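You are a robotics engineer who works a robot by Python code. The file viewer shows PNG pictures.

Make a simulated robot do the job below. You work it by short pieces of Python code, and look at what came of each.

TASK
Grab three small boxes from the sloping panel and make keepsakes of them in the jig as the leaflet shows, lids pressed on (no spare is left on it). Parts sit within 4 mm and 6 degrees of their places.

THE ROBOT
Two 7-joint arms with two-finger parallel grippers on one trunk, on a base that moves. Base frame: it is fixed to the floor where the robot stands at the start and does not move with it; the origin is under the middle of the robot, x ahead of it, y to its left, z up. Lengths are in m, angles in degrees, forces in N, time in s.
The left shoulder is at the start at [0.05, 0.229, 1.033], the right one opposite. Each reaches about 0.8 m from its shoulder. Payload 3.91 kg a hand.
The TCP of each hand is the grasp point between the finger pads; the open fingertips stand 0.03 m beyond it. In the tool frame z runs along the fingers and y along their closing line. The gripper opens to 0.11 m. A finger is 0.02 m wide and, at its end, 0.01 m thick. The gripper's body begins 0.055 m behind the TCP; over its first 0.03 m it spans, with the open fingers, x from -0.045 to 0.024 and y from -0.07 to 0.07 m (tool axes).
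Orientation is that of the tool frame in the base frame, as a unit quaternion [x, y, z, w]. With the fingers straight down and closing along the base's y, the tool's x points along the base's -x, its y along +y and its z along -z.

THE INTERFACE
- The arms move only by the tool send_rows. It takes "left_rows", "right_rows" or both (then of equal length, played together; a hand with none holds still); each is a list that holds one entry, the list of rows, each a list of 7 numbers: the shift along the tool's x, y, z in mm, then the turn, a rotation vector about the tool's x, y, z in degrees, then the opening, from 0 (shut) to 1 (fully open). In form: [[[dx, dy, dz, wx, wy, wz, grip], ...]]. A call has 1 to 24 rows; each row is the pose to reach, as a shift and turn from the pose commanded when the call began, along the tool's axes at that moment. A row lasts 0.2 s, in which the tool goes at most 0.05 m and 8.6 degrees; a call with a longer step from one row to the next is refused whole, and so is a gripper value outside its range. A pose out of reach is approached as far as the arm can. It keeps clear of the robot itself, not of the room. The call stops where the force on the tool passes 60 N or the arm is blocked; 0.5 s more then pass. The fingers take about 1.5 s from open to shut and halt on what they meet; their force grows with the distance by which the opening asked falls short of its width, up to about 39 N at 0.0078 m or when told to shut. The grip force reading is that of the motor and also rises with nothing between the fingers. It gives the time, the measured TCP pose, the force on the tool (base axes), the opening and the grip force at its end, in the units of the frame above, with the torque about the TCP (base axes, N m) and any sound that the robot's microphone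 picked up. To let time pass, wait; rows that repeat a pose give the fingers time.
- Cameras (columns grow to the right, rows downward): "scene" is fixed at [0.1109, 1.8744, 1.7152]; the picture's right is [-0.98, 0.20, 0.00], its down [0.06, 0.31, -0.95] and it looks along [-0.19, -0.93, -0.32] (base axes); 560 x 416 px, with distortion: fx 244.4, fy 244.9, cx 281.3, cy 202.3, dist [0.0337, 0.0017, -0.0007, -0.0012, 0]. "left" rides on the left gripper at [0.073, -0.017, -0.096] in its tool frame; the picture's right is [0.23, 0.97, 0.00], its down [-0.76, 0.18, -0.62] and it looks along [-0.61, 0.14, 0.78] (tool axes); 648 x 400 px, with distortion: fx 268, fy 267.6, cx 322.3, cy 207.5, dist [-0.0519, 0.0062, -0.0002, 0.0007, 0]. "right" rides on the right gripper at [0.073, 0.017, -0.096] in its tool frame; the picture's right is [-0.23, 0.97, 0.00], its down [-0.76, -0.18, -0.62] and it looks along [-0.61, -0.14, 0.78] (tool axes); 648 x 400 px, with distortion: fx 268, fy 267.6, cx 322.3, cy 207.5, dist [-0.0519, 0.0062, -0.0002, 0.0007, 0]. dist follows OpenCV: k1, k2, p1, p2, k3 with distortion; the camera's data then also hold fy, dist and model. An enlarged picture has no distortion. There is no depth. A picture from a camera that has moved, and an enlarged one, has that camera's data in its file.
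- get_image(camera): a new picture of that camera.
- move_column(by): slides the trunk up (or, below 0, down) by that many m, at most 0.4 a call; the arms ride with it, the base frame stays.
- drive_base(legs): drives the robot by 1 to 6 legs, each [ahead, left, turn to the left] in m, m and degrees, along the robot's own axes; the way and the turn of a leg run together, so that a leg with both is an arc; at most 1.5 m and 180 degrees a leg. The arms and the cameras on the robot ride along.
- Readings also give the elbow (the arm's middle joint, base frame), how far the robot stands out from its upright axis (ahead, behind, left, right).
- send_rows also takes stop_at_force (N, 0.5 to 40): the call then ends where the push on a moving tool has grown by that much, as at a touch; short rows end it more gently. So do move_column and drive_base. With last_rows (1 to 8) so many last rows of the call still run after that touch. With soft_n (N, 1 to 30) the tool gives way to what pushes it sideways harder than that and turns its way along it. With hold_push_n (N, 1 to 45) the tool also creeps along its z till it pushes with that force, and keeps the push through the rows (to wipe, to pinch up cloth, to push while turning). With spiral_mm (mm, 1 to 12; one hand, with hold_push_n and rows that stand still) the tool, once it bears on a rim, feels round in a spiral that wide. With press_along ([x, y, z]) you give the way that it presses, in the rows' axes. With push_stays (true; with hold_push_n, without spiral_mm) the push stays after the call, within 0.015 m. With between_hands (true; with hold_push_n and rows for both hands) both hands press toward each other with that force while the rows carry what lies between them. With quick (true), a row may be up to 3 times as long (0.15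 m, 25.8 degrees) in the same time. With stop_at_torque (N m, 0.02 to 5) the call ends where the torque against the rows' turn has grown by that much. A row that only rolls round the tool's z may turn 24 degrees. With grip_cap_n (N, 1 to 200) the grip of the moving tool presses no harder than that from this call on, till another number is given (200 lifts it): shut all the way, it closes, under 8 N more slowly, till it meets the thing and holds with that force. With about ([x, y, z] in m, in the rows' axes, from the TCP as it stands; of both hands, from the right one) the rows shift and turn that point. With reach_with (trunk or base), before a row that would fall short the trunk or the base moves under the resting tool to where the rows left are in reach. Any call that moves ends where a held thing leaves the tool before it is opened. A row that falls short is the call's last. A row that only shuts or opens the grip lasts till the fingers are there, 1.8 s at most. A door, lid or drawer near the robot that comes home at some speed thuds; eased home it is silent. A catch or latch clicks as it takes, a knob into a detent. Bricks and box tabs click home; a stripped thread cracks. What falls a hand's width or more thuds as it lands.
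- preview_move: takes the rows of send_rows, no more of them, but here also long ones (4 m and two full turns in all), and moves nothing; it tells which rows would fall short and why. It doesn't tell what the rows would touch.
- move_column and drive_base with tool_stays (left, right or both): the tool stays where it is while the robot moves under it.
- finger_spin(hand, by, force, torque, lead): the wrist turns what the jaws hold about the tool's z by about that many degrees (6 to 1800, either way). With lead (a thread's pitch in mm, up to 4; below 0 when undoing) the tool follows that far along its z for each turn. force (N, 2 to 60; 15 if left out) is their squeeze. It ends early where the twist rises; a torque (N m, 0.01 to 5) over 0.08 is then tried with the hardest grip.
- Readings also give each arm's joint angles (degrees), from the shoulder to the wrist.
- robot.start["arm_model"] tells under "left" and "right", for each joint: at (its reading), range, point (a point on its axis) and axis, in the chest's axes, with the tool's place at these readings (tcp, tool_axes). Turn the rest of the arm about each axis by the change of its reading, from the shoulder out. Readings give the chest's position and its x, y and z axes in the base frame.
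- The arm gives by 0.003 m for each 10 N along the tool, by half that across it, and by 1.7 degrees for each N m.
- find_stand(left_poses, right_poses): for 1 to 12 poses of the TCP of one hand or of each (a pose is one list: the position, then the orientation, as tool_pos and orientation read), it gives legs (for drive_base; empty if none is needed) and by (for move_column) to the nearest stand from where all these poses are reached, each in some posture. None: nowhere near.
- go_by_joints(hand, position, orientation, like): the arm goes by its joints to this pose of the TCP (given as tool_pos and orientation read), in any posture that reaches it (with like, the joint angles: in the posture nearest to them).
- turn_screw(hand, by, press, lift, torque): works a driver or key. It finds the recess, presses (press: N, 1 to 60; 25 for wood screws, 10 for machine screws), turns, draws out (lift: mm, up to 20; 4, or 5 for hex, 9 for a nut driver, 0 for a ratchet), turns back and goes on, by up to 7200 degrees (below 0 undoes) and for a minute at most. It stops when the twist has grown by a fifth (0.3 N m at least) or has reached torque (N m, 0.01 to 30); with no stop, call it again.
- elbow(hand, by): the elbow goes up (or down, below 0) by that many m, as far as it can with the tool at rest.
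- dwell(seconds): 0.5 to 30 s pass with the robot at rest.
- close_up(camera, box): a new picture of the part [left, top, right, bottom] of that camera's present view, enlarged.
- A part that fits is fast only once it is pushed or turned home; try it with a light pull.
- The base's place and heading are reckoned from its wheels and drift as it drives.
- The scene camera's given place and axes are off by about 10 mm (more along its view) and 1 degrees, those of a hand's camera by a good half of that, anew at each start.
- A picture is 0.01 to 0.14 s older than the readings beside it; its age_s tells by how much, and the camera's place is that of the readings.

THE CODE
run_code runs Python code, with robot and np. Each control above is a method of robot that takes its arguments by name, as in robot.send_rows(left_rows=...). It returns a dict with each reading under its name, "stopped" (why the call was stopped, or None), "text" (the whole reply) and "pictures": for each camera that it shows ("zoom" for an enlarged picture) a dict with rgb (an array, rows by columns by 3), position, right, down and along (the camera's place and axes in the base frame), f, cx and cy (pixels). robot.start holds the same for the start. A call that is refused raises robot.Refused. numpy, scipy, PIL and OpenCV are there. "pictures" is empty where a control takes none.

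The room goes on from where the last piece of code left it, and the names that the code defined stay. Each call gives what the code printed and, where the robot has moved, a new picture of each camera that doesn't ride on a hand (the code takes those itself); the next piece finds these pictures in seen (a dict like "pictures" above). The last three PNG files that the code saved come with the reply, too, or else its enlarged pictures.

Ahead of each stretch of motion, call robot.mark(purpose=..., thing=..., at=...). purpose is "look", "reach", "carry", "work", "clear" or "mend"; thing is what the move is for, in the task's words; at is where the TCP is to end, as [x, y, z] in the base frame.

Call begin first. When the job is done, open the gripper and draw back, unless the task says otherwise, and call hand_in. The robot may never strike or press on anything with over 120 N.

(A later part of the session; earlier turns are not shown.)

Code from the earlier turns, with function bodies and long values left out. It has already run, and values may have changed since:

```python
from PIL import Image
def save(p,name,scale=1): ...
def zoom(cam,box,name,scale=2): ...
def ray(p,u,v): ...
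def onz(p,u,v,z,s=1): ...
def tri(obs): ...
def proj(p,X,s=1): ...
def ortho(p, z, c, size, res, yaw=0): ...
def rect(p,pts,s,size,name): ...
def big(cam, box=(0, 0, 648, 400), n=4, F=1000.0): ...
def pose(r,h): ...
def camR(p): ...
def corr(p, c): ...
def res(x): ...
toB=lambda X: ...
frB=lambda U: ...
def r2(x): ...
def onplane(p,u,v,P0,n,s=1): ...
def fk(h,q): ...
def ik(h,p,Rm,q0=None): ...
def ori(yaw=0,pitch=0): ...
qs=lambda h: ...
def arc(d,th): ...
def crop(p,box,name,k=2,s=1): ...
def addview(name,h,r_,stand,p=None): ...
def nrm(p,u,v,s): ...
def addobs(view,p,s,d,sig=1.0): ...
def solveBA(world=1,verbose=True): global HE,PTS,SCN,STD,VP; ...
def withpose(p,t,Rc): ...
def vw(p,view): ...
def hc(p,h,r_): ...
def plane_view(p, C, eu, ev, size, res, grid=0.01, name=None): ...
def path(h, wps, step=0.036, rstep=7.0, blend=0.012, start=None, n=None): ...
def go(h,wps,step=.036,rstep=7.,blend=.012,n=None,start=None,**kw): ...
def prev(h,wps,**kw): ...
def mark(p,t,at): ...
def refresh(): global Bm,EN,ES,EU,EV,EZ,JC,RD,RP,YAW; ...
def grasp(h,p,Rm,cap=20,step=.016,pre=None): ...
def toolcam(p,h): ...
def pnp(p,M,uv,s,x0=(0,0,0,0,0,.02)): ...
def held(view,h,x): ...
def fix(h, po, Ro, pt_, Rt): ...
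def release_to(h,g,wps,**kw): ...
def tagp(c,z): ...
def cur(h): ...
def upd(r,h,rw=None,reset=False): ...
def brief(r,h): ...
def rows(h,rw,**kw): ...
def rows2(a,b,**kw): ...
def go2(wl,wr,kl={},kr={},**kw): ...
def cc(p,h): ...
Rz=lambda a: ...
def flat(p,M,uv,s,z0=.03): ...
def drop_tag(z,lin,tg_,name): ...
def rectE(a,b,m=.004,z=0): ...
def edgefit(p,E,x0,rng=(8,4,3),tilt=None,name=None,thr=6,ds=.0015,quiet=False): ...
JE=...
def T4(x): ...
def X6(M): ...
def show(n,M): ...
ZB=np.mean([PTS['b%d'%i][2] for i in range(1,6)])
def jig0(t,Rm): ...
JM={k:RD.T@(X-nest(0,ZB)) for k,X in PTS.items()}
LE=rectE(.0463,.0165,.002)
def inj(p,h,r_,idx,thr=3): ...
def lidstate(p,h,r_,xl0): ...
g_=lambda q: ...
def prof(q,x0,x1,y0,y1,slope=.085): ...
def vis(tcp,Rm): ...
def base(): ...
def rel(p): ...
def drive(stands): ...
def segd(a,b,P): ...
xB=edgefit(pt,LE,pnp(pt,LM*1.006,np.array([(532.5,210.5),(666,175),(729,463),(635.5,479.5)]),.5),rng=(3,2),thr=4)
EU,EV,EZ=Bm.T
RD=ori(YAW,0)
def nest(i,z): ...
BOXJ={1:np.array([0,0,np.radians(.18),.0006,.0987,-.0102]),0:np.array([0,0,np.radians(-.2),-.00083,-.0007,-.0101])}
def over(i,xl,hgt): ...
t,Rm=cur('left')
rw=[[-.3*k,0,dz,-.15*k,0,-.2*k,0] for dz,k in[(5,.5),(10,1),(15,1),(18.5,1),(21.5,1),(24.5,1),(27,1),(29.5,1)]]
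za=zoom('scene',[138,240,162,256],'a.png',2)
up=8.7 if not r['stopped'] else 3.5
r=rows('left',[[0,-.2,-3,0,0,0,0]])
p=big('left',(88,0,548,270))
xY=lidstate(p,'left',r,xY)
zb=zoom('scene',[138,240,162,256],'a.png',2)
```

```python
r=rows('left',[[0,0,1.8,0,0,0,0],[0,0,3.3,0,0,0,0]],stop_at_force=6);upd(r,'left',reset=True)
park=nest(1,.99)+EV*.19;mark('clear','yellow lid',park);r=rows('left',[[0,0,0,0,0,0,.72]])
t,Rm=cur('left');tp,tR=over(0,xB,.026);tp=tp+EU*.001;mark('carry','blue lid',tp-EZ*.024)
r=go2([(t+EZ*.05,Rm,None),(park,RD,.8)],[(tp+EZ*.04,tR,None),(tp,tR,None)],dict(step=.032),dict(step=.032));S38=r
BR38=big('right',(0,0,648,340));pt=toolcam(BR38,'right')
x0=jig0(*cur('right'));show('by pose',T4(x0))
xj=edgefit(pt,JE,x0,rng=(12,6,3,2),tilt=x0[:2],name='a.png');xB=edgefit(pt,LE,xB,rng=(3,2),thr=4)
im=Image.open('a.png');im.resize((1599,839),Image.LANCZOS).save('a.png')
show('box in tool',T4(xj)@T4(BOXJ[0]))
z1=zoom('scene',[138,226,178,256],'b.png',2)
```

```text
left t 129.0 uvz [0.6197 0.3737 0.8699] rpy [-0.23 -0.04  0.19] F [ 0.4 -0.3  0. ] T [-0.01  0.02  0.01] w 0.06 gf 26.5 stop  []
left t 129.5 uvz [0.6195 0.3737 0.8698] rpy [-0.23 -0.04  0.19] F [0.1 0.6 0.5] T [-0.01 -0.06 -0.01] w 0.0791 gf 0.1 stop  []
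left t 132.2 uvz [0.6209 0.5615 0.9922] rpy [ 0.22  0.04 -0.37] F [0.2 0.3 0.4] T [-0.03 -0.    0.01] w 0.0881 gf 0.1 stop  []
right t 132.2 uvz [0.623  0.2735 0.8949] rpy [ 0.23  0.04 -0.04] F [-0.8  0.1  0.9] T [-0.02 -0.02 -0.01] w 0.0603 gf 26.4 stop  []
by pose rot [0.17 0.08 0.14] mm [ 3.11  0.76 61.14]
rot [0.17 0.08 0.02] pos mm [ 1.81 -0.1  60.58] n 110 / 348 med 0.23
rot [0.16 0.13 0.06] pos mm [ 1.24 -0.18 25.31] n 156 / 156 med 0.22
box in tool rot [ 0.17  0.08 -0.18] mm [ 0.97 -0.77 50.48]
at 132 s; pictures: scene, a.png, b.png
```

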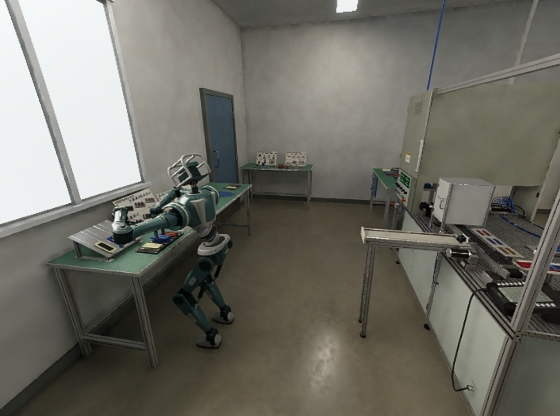

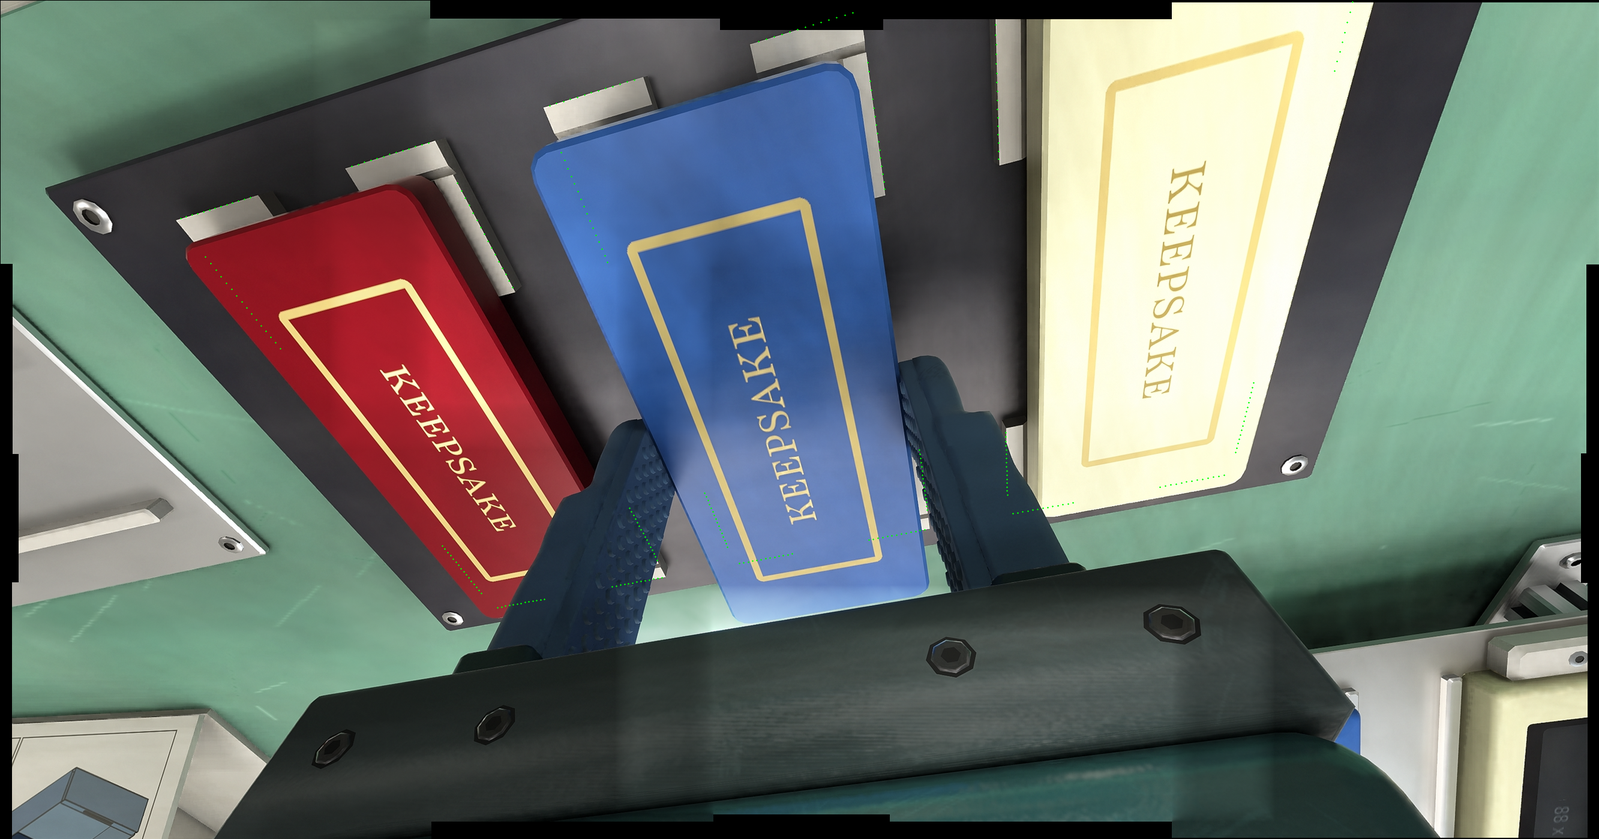

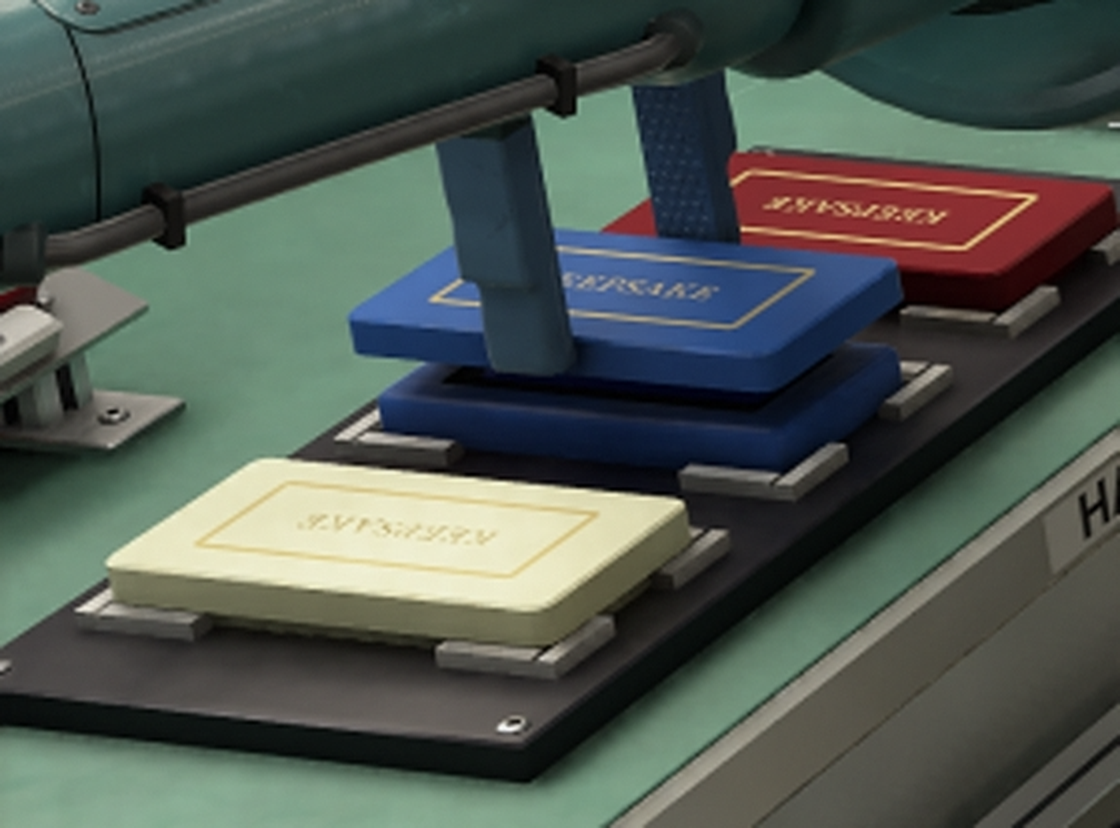

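```python
d={'jNR':(91,216),'jFR':(452,619.5),'jFL':(1296,466),'rFL':(230,545)}
xs=pnp(pt,np.array([JM[k] for k in d]),np.array(list(d.values())),.6,xj)
assert np.abs(xs[3:5]-xj[3:5]).max()<.0012
t,Rm=cur('right');mark('work','blue lid',t-EZ*.023)
rw=[[-.2*k,-.55*k,dz,0,0,-.24*k,0] for dz,k in[(4,.5),(9,1),(13,1),(16.5,1),(19.5,1),(22.5,1),(25,1)]]
r=rows('right',rw,stop_at_force=8)
p=big('right',(0,0,560,270));xB=lidstate(p,'right',r,xB)
za=zoom('scene',[147,234,171,250],'a.png',2)
```

```text
rot [0.26 0.17 0.13] pos mm [ 1.84  0.36 60.17] res 0.9
right t 134.6 uvz [0.6242 0.2744 0.8729] rpy [ 0.04 -0.23  0.55] F [-0.   0.1  1.3] T [-0.05 -0.03  0.02] w 0.0603 gf 26.5 stop stopped in row 7 (right hand): the force on the tool changed by as much as was asked; the  ['heard: snap']
rot [0.04 0.23 0.5 ] pos mm [ 2.49 -0.14 37.68] n 142 / 348 med 0.33
rot [0.2  0.12 0.06] pos mm [ 1.23 -0.19 25.31] n 156 / 156 med 0.24
lid in jig rot [ 0.16 -0.1  -0.44] mm [ -1.21  -0.05 -12.38]
at 135 s; pictures: scene, a.png
```

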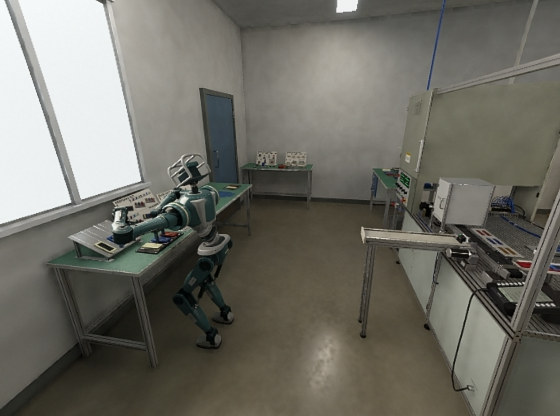

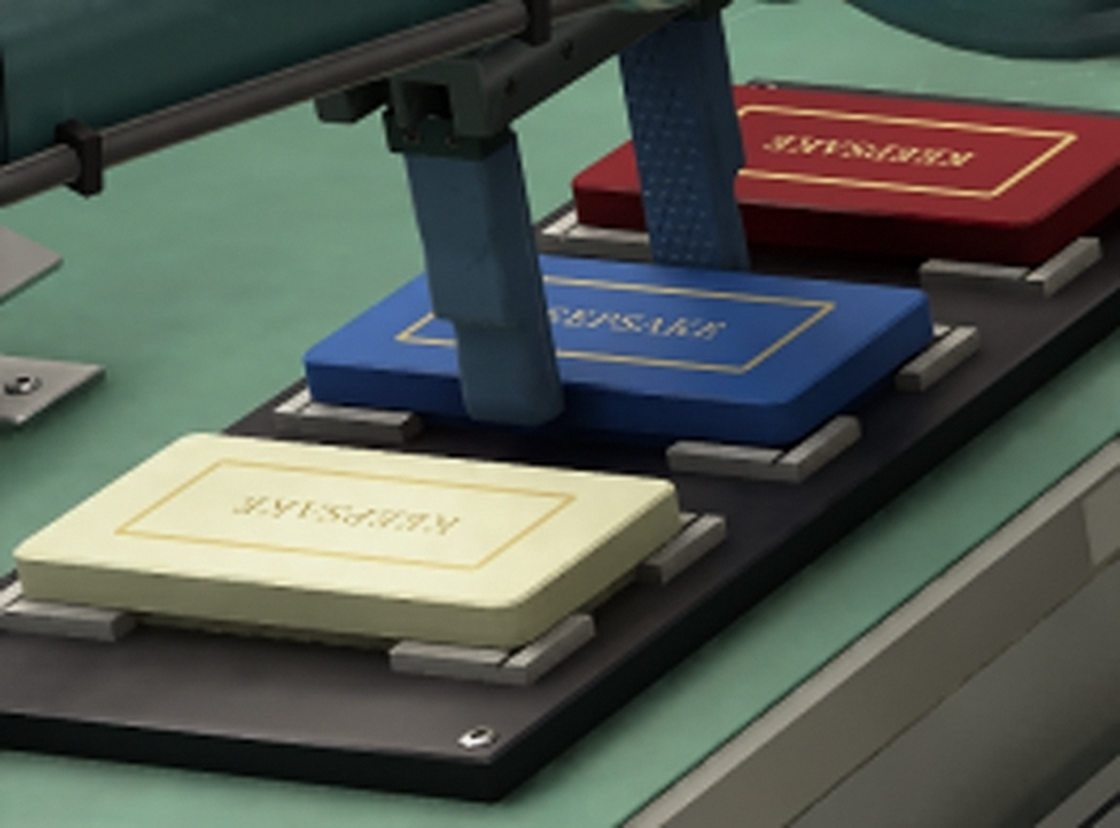

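```python
r=rows('right',[[0,0,3,0,0,0,0],[0,0,6.3,0,0,0,0]],stop_at_force=22)
za=zoom('scene',[147,234,171,250],'a.png',2)
up=9.8 if not r['stopped'] else 3.5
r=rows('right',[[.2,0,-up*.55,0,0,0,0],[.4,0,-up,0,0,0,0]])
p=big('right',(0,0,560,270));xB=lidstate(p,'right',r,xB)
zb=zoom('scene',[147,234,171,250],'a.png',2)
Image.fromarray(np.vstack([g_(za)[155:250,120:510],g_(zb)[155:250,120:510]])).resize((1560,760),Image.LANCZOS).save('a.png')
A=prof(za,290,328,204,228);B=prof(zb,290,328,204,228)
for y,a1,b1 in zip(range(204,228),A,B):print(y,a1.round(0),b1.round(0))
```

```text
right t 135.3 uvz [0.6242 0.2744 0.8728] rpy [ 0.18 -0.32  0.55] F [-0.8 -1.7 14.4] T [-0.11  0.09 -0.02] w 0.0603 gf 26.9 stop  []
right t 136.3 uvz [0.6248 0.274  0.8755] rpy [ 0.18 -0.32  0.55] F [ 0.3  0.3 -0.6] T [0.02 0.01 0.02] w 0.0603 gf 26.7 stop  []
rot [0.18 0.32 0.53] pos mm [ 2.3  -0.32 41.41] n 129 / 348 med 0.27
rot [0.2  0.12 0.06] pos mm [ 1.23 -0.19 25.32] n 156 / 156 med 0.24
lid in jig rot [ 0.03 -0.2  -0.47] mm [ -0.98   0.09 -16.09]
204 [10. 21. 44.] [11. 24. 48.]
205 [10. 21. 43.] [12. 24. 46.]
206 [10. 21. 43.] [10. 21. 41.]
207 [ 9. 21. 43.] [ 6. 16. 33.]
208 [ 9. 20. 42.] [ 4. 11. 27.]
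209 [ 9. 20. 41.] [ 4. 10. 25.]
210 [ 9. 19. 40.] [ 5. 11. 25.]
211 [ 9. 19. 40.] [ 5. 11. 25.]
212 [ 9. 18. 37.] [ 5. 11. 23.]
213 [ 7. 15. 32.] [ 4.  8. 17.]
214 [ 4. 10. 24.] [ 3.  5. 10.]
215 [ 2.  7. 20.] [2. 3. 6.]
216 [ 3.  7. 19.] [3. 3. 5.]
217 [ 3.  7. 19.] [3. 3. 5.]
218 [ 4.  7. 18.] [3. 3. 6.]
219 [ 4.  6. 15.] [3. 4. 6.]
220 [ 3.  5. 12.] [4. 4. 7.]
221 [ 3.  4. 10.] [4. 4. 7.]
222 [4. 4. 9.] [5. 5. 8.]
223 [4. 5. 9.] [5. 6. 9.]
224 [ 5.  5. 10.] [ 6.  6. 11.]
225 [ 5.  6. 11.] [ 7.  7. 12.]
226 [ 6.  7. 12.] [ 8.  8. 13.]
227 [ 8.  8. 14.] [ 9.  9. 14.]
at 136 s; pictures: scene, a.png
```

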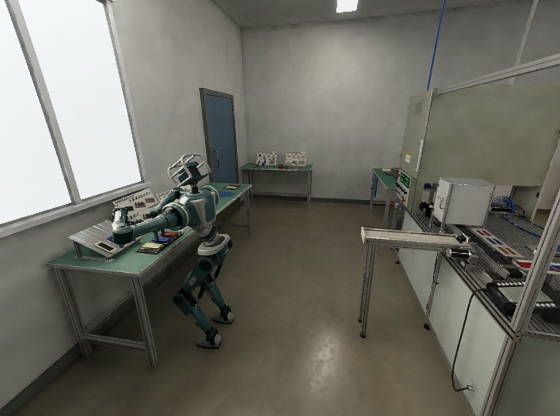

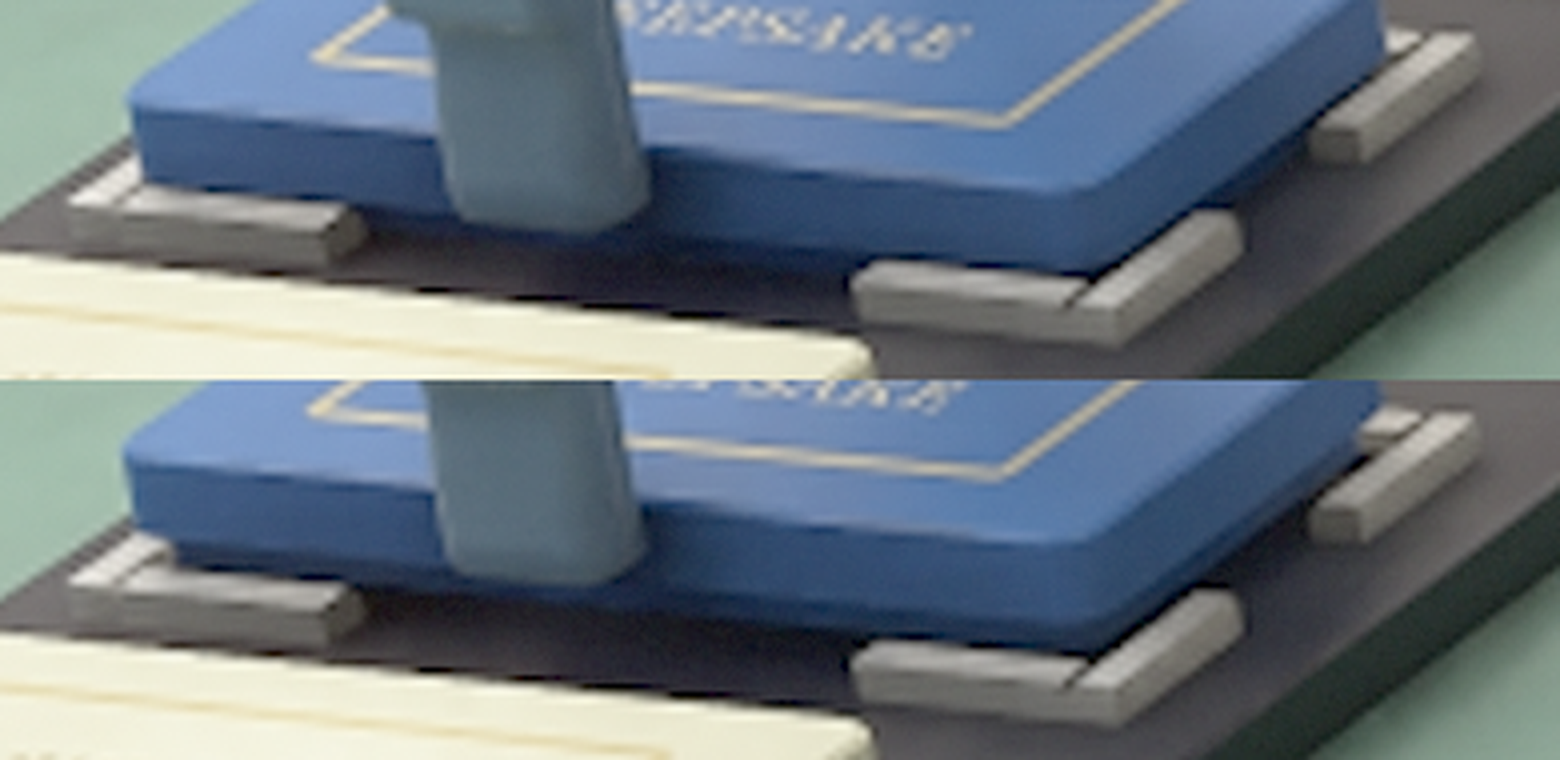

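```python
r=rows('right',[[.4,0,2,0,0,.2,0],[.4,0,4,0,0,.2,0]],stop_at_force=6);upd(r,'right',reset=True)
t,Rm=cur('right');end=t+EZ*.16-EU*.06-EV*.06;mark('clear','blue lid',end)
r=rows('right',[[0,0,0,0,0,0,.70]])
r=go('right',[(t+EZ*.05,Rm,None),(end,RD,1.0)],step=.03)
BR40=big('right',(0,0,648,300));pt=toolcam(BR40,'right')
x0=jig0(*cur('right'));xj=edgefit(pt,JE,x0,rng=(6,3,2),tilt=x0[:2])
for i in(1,0,-1):
    x_=edgefit(pt,LE,X6(T4(xj)@T4(np.r_[0,0,0,0,.0982*i,-.0123])),rng=(3,2),tilt=xj[:2],thr=3);show('lid %d'%i,np.linalg.inv(T4(xj))@T4(x_))
_=plane_view(cc(BR40,'right'),nest(0,ZB+.005),EU,EV,(.38,.22),.0003,name='a.png')
z1=zoom('scene',[132,222,190,260],'b.png',2.2)
z1=zoom('scene',[55,160,260,290],'c.png',2.4)
```

```text
right t 137.0 uvz [0.6224 0.2745 0.8716] rpy [ 0.18 -0.32  0.55] F [0.1 0.9 0.4] T [ 0.    0.   -0.02] w 0.0603 gf 25.5 stop  []
right t 137.5 uvz [0.6225 0.2744 0.8706] rpy [ 0.06 -0.34  0.55] F [ 0.1  0.3 -0.4] T [ 0.02 -0.01  0.01] w 0.0771 gf 0.1 stop  []
right t 139.5 uvz [0.5627 0.214  1.0314] rpy [ 0.02 -0.11 -0.51] F [-0.6 -0.4  0.4] T [-0.04 -0.04 -0.01] w 0.1079 gf 0.0 stop  []
rot [ 0.01  0.04 -0.35] pos mm [-57.86  60.23 197.83] n 220 / 348 med 0.22
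rot [ 0.01  0.04 -0.42] pos mm [-57.42 157.55 185.24] n 94 / 156 med 0.21
lid 1 rot [ 0.   -0.   -0.06] mm [ -0.15  97.33 -12.61]
rot [ 0.01  0.04 -0.83] pos mm [-58.84  60.37 185.8 ] n 156 / 156 med 0.24
lid 0 rot [ 0.   -0.   -0.48] mm [ -0.98   0.14 -12.04]
rot [ 0.01  0.04 -0.42] pos mm [-59.51 -37.43 185.86] n 156 / 156 med 0.18
lid -1 rot [ 0.   -0.   -0.07] mm [ -1.05 -97.66 -11.96]
at 139 s; pictures: scene, a.png, b.png, c.png
```

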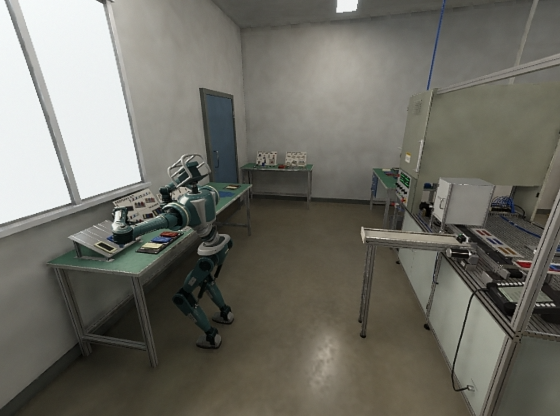

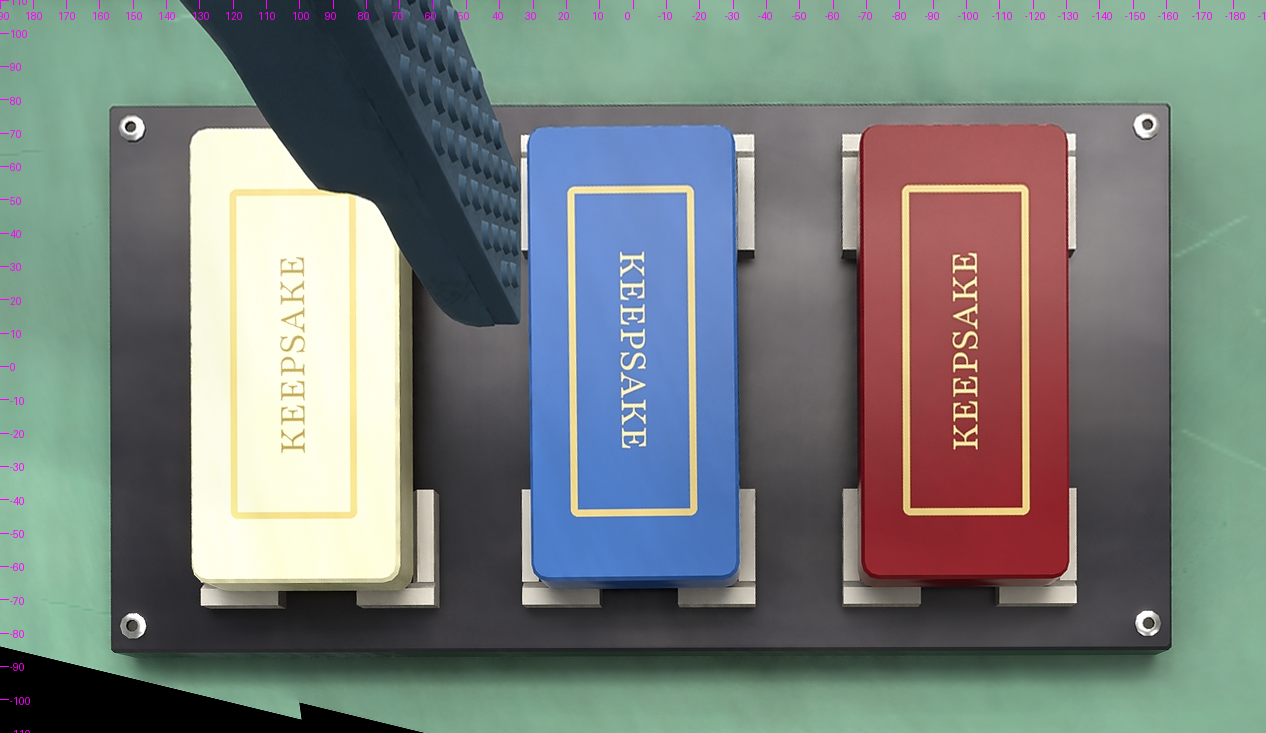

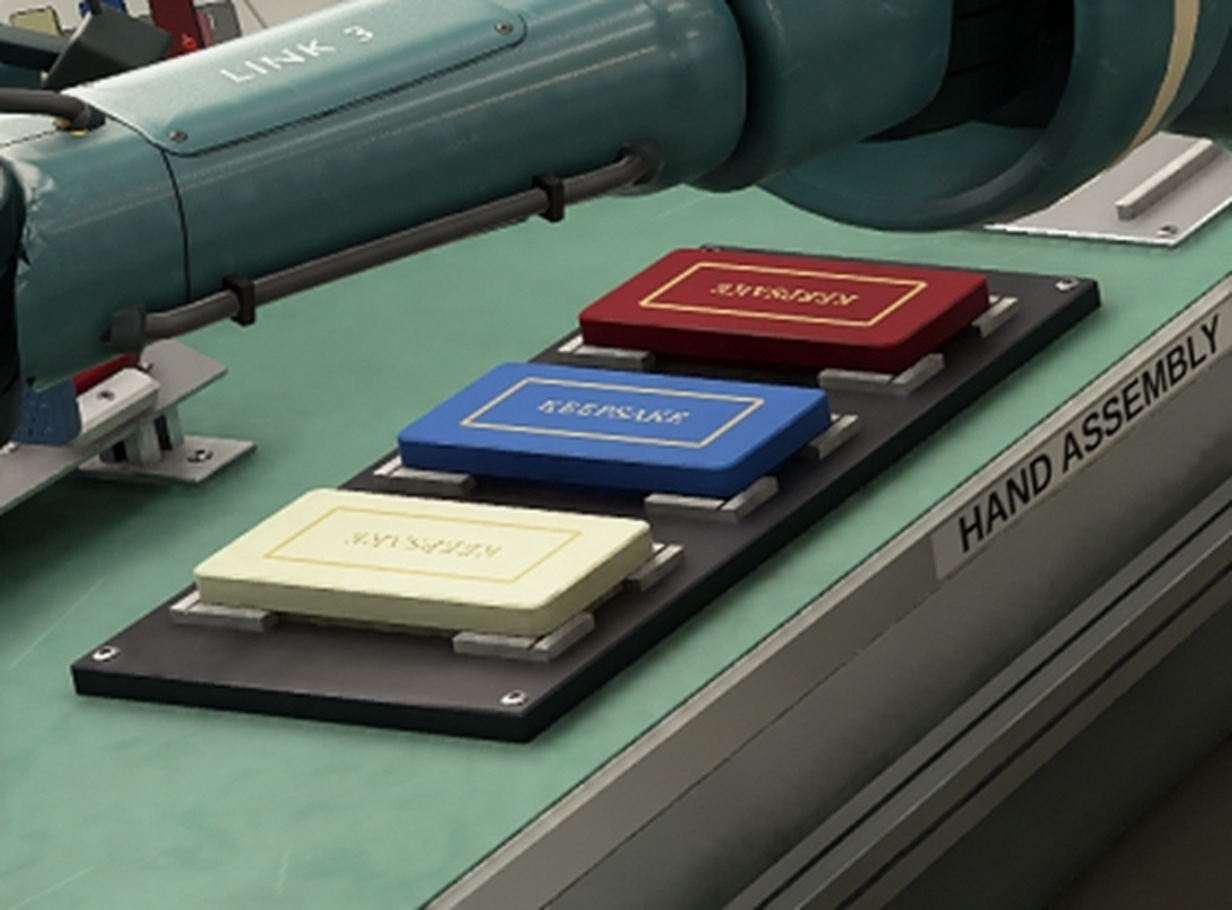

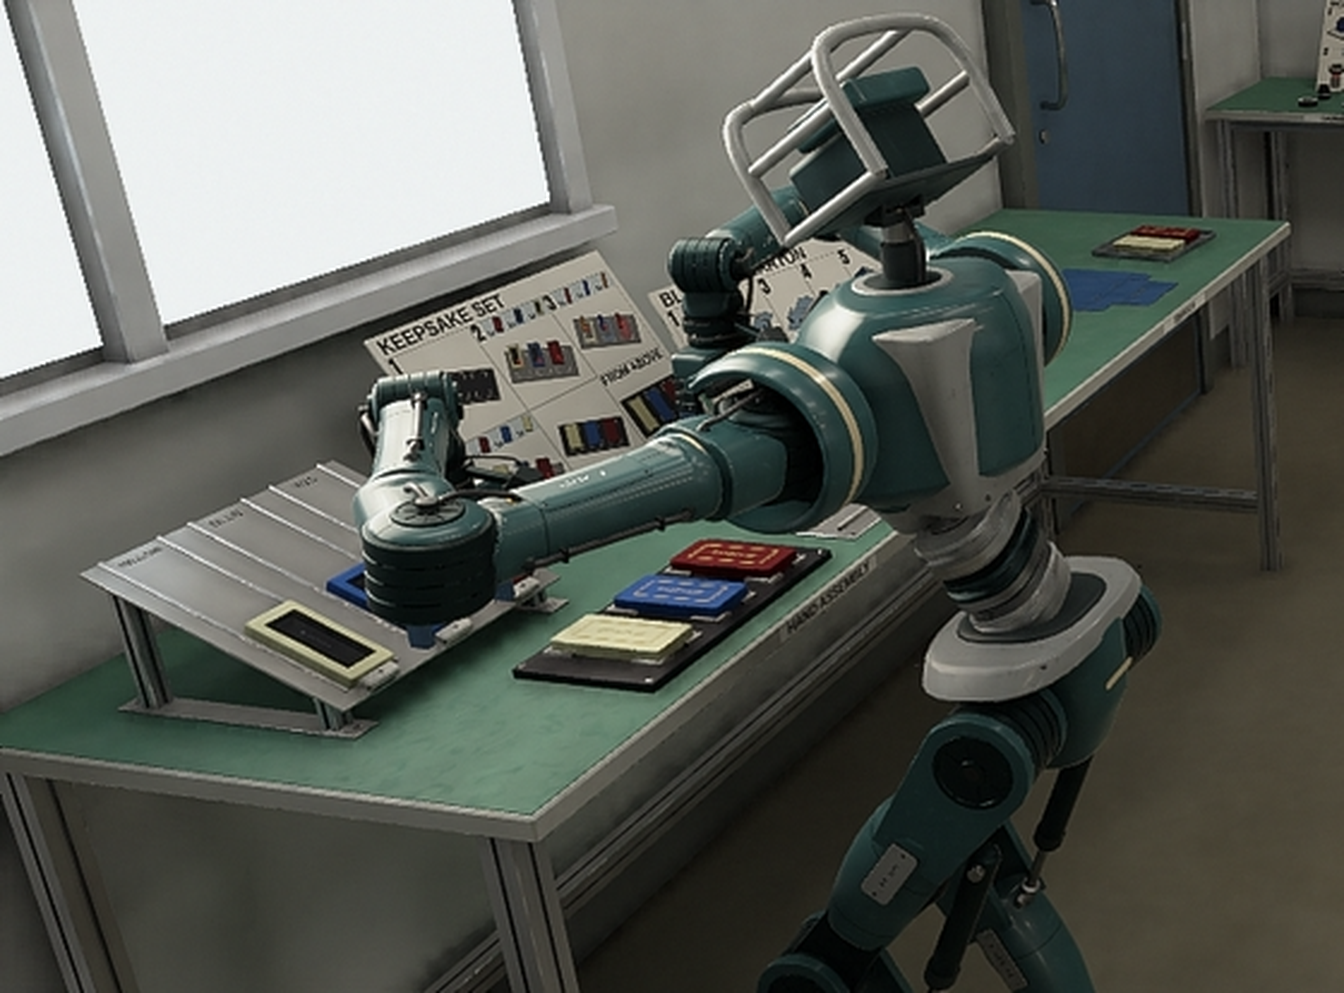

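Request:
hand_in()

```text
Handed in.
```

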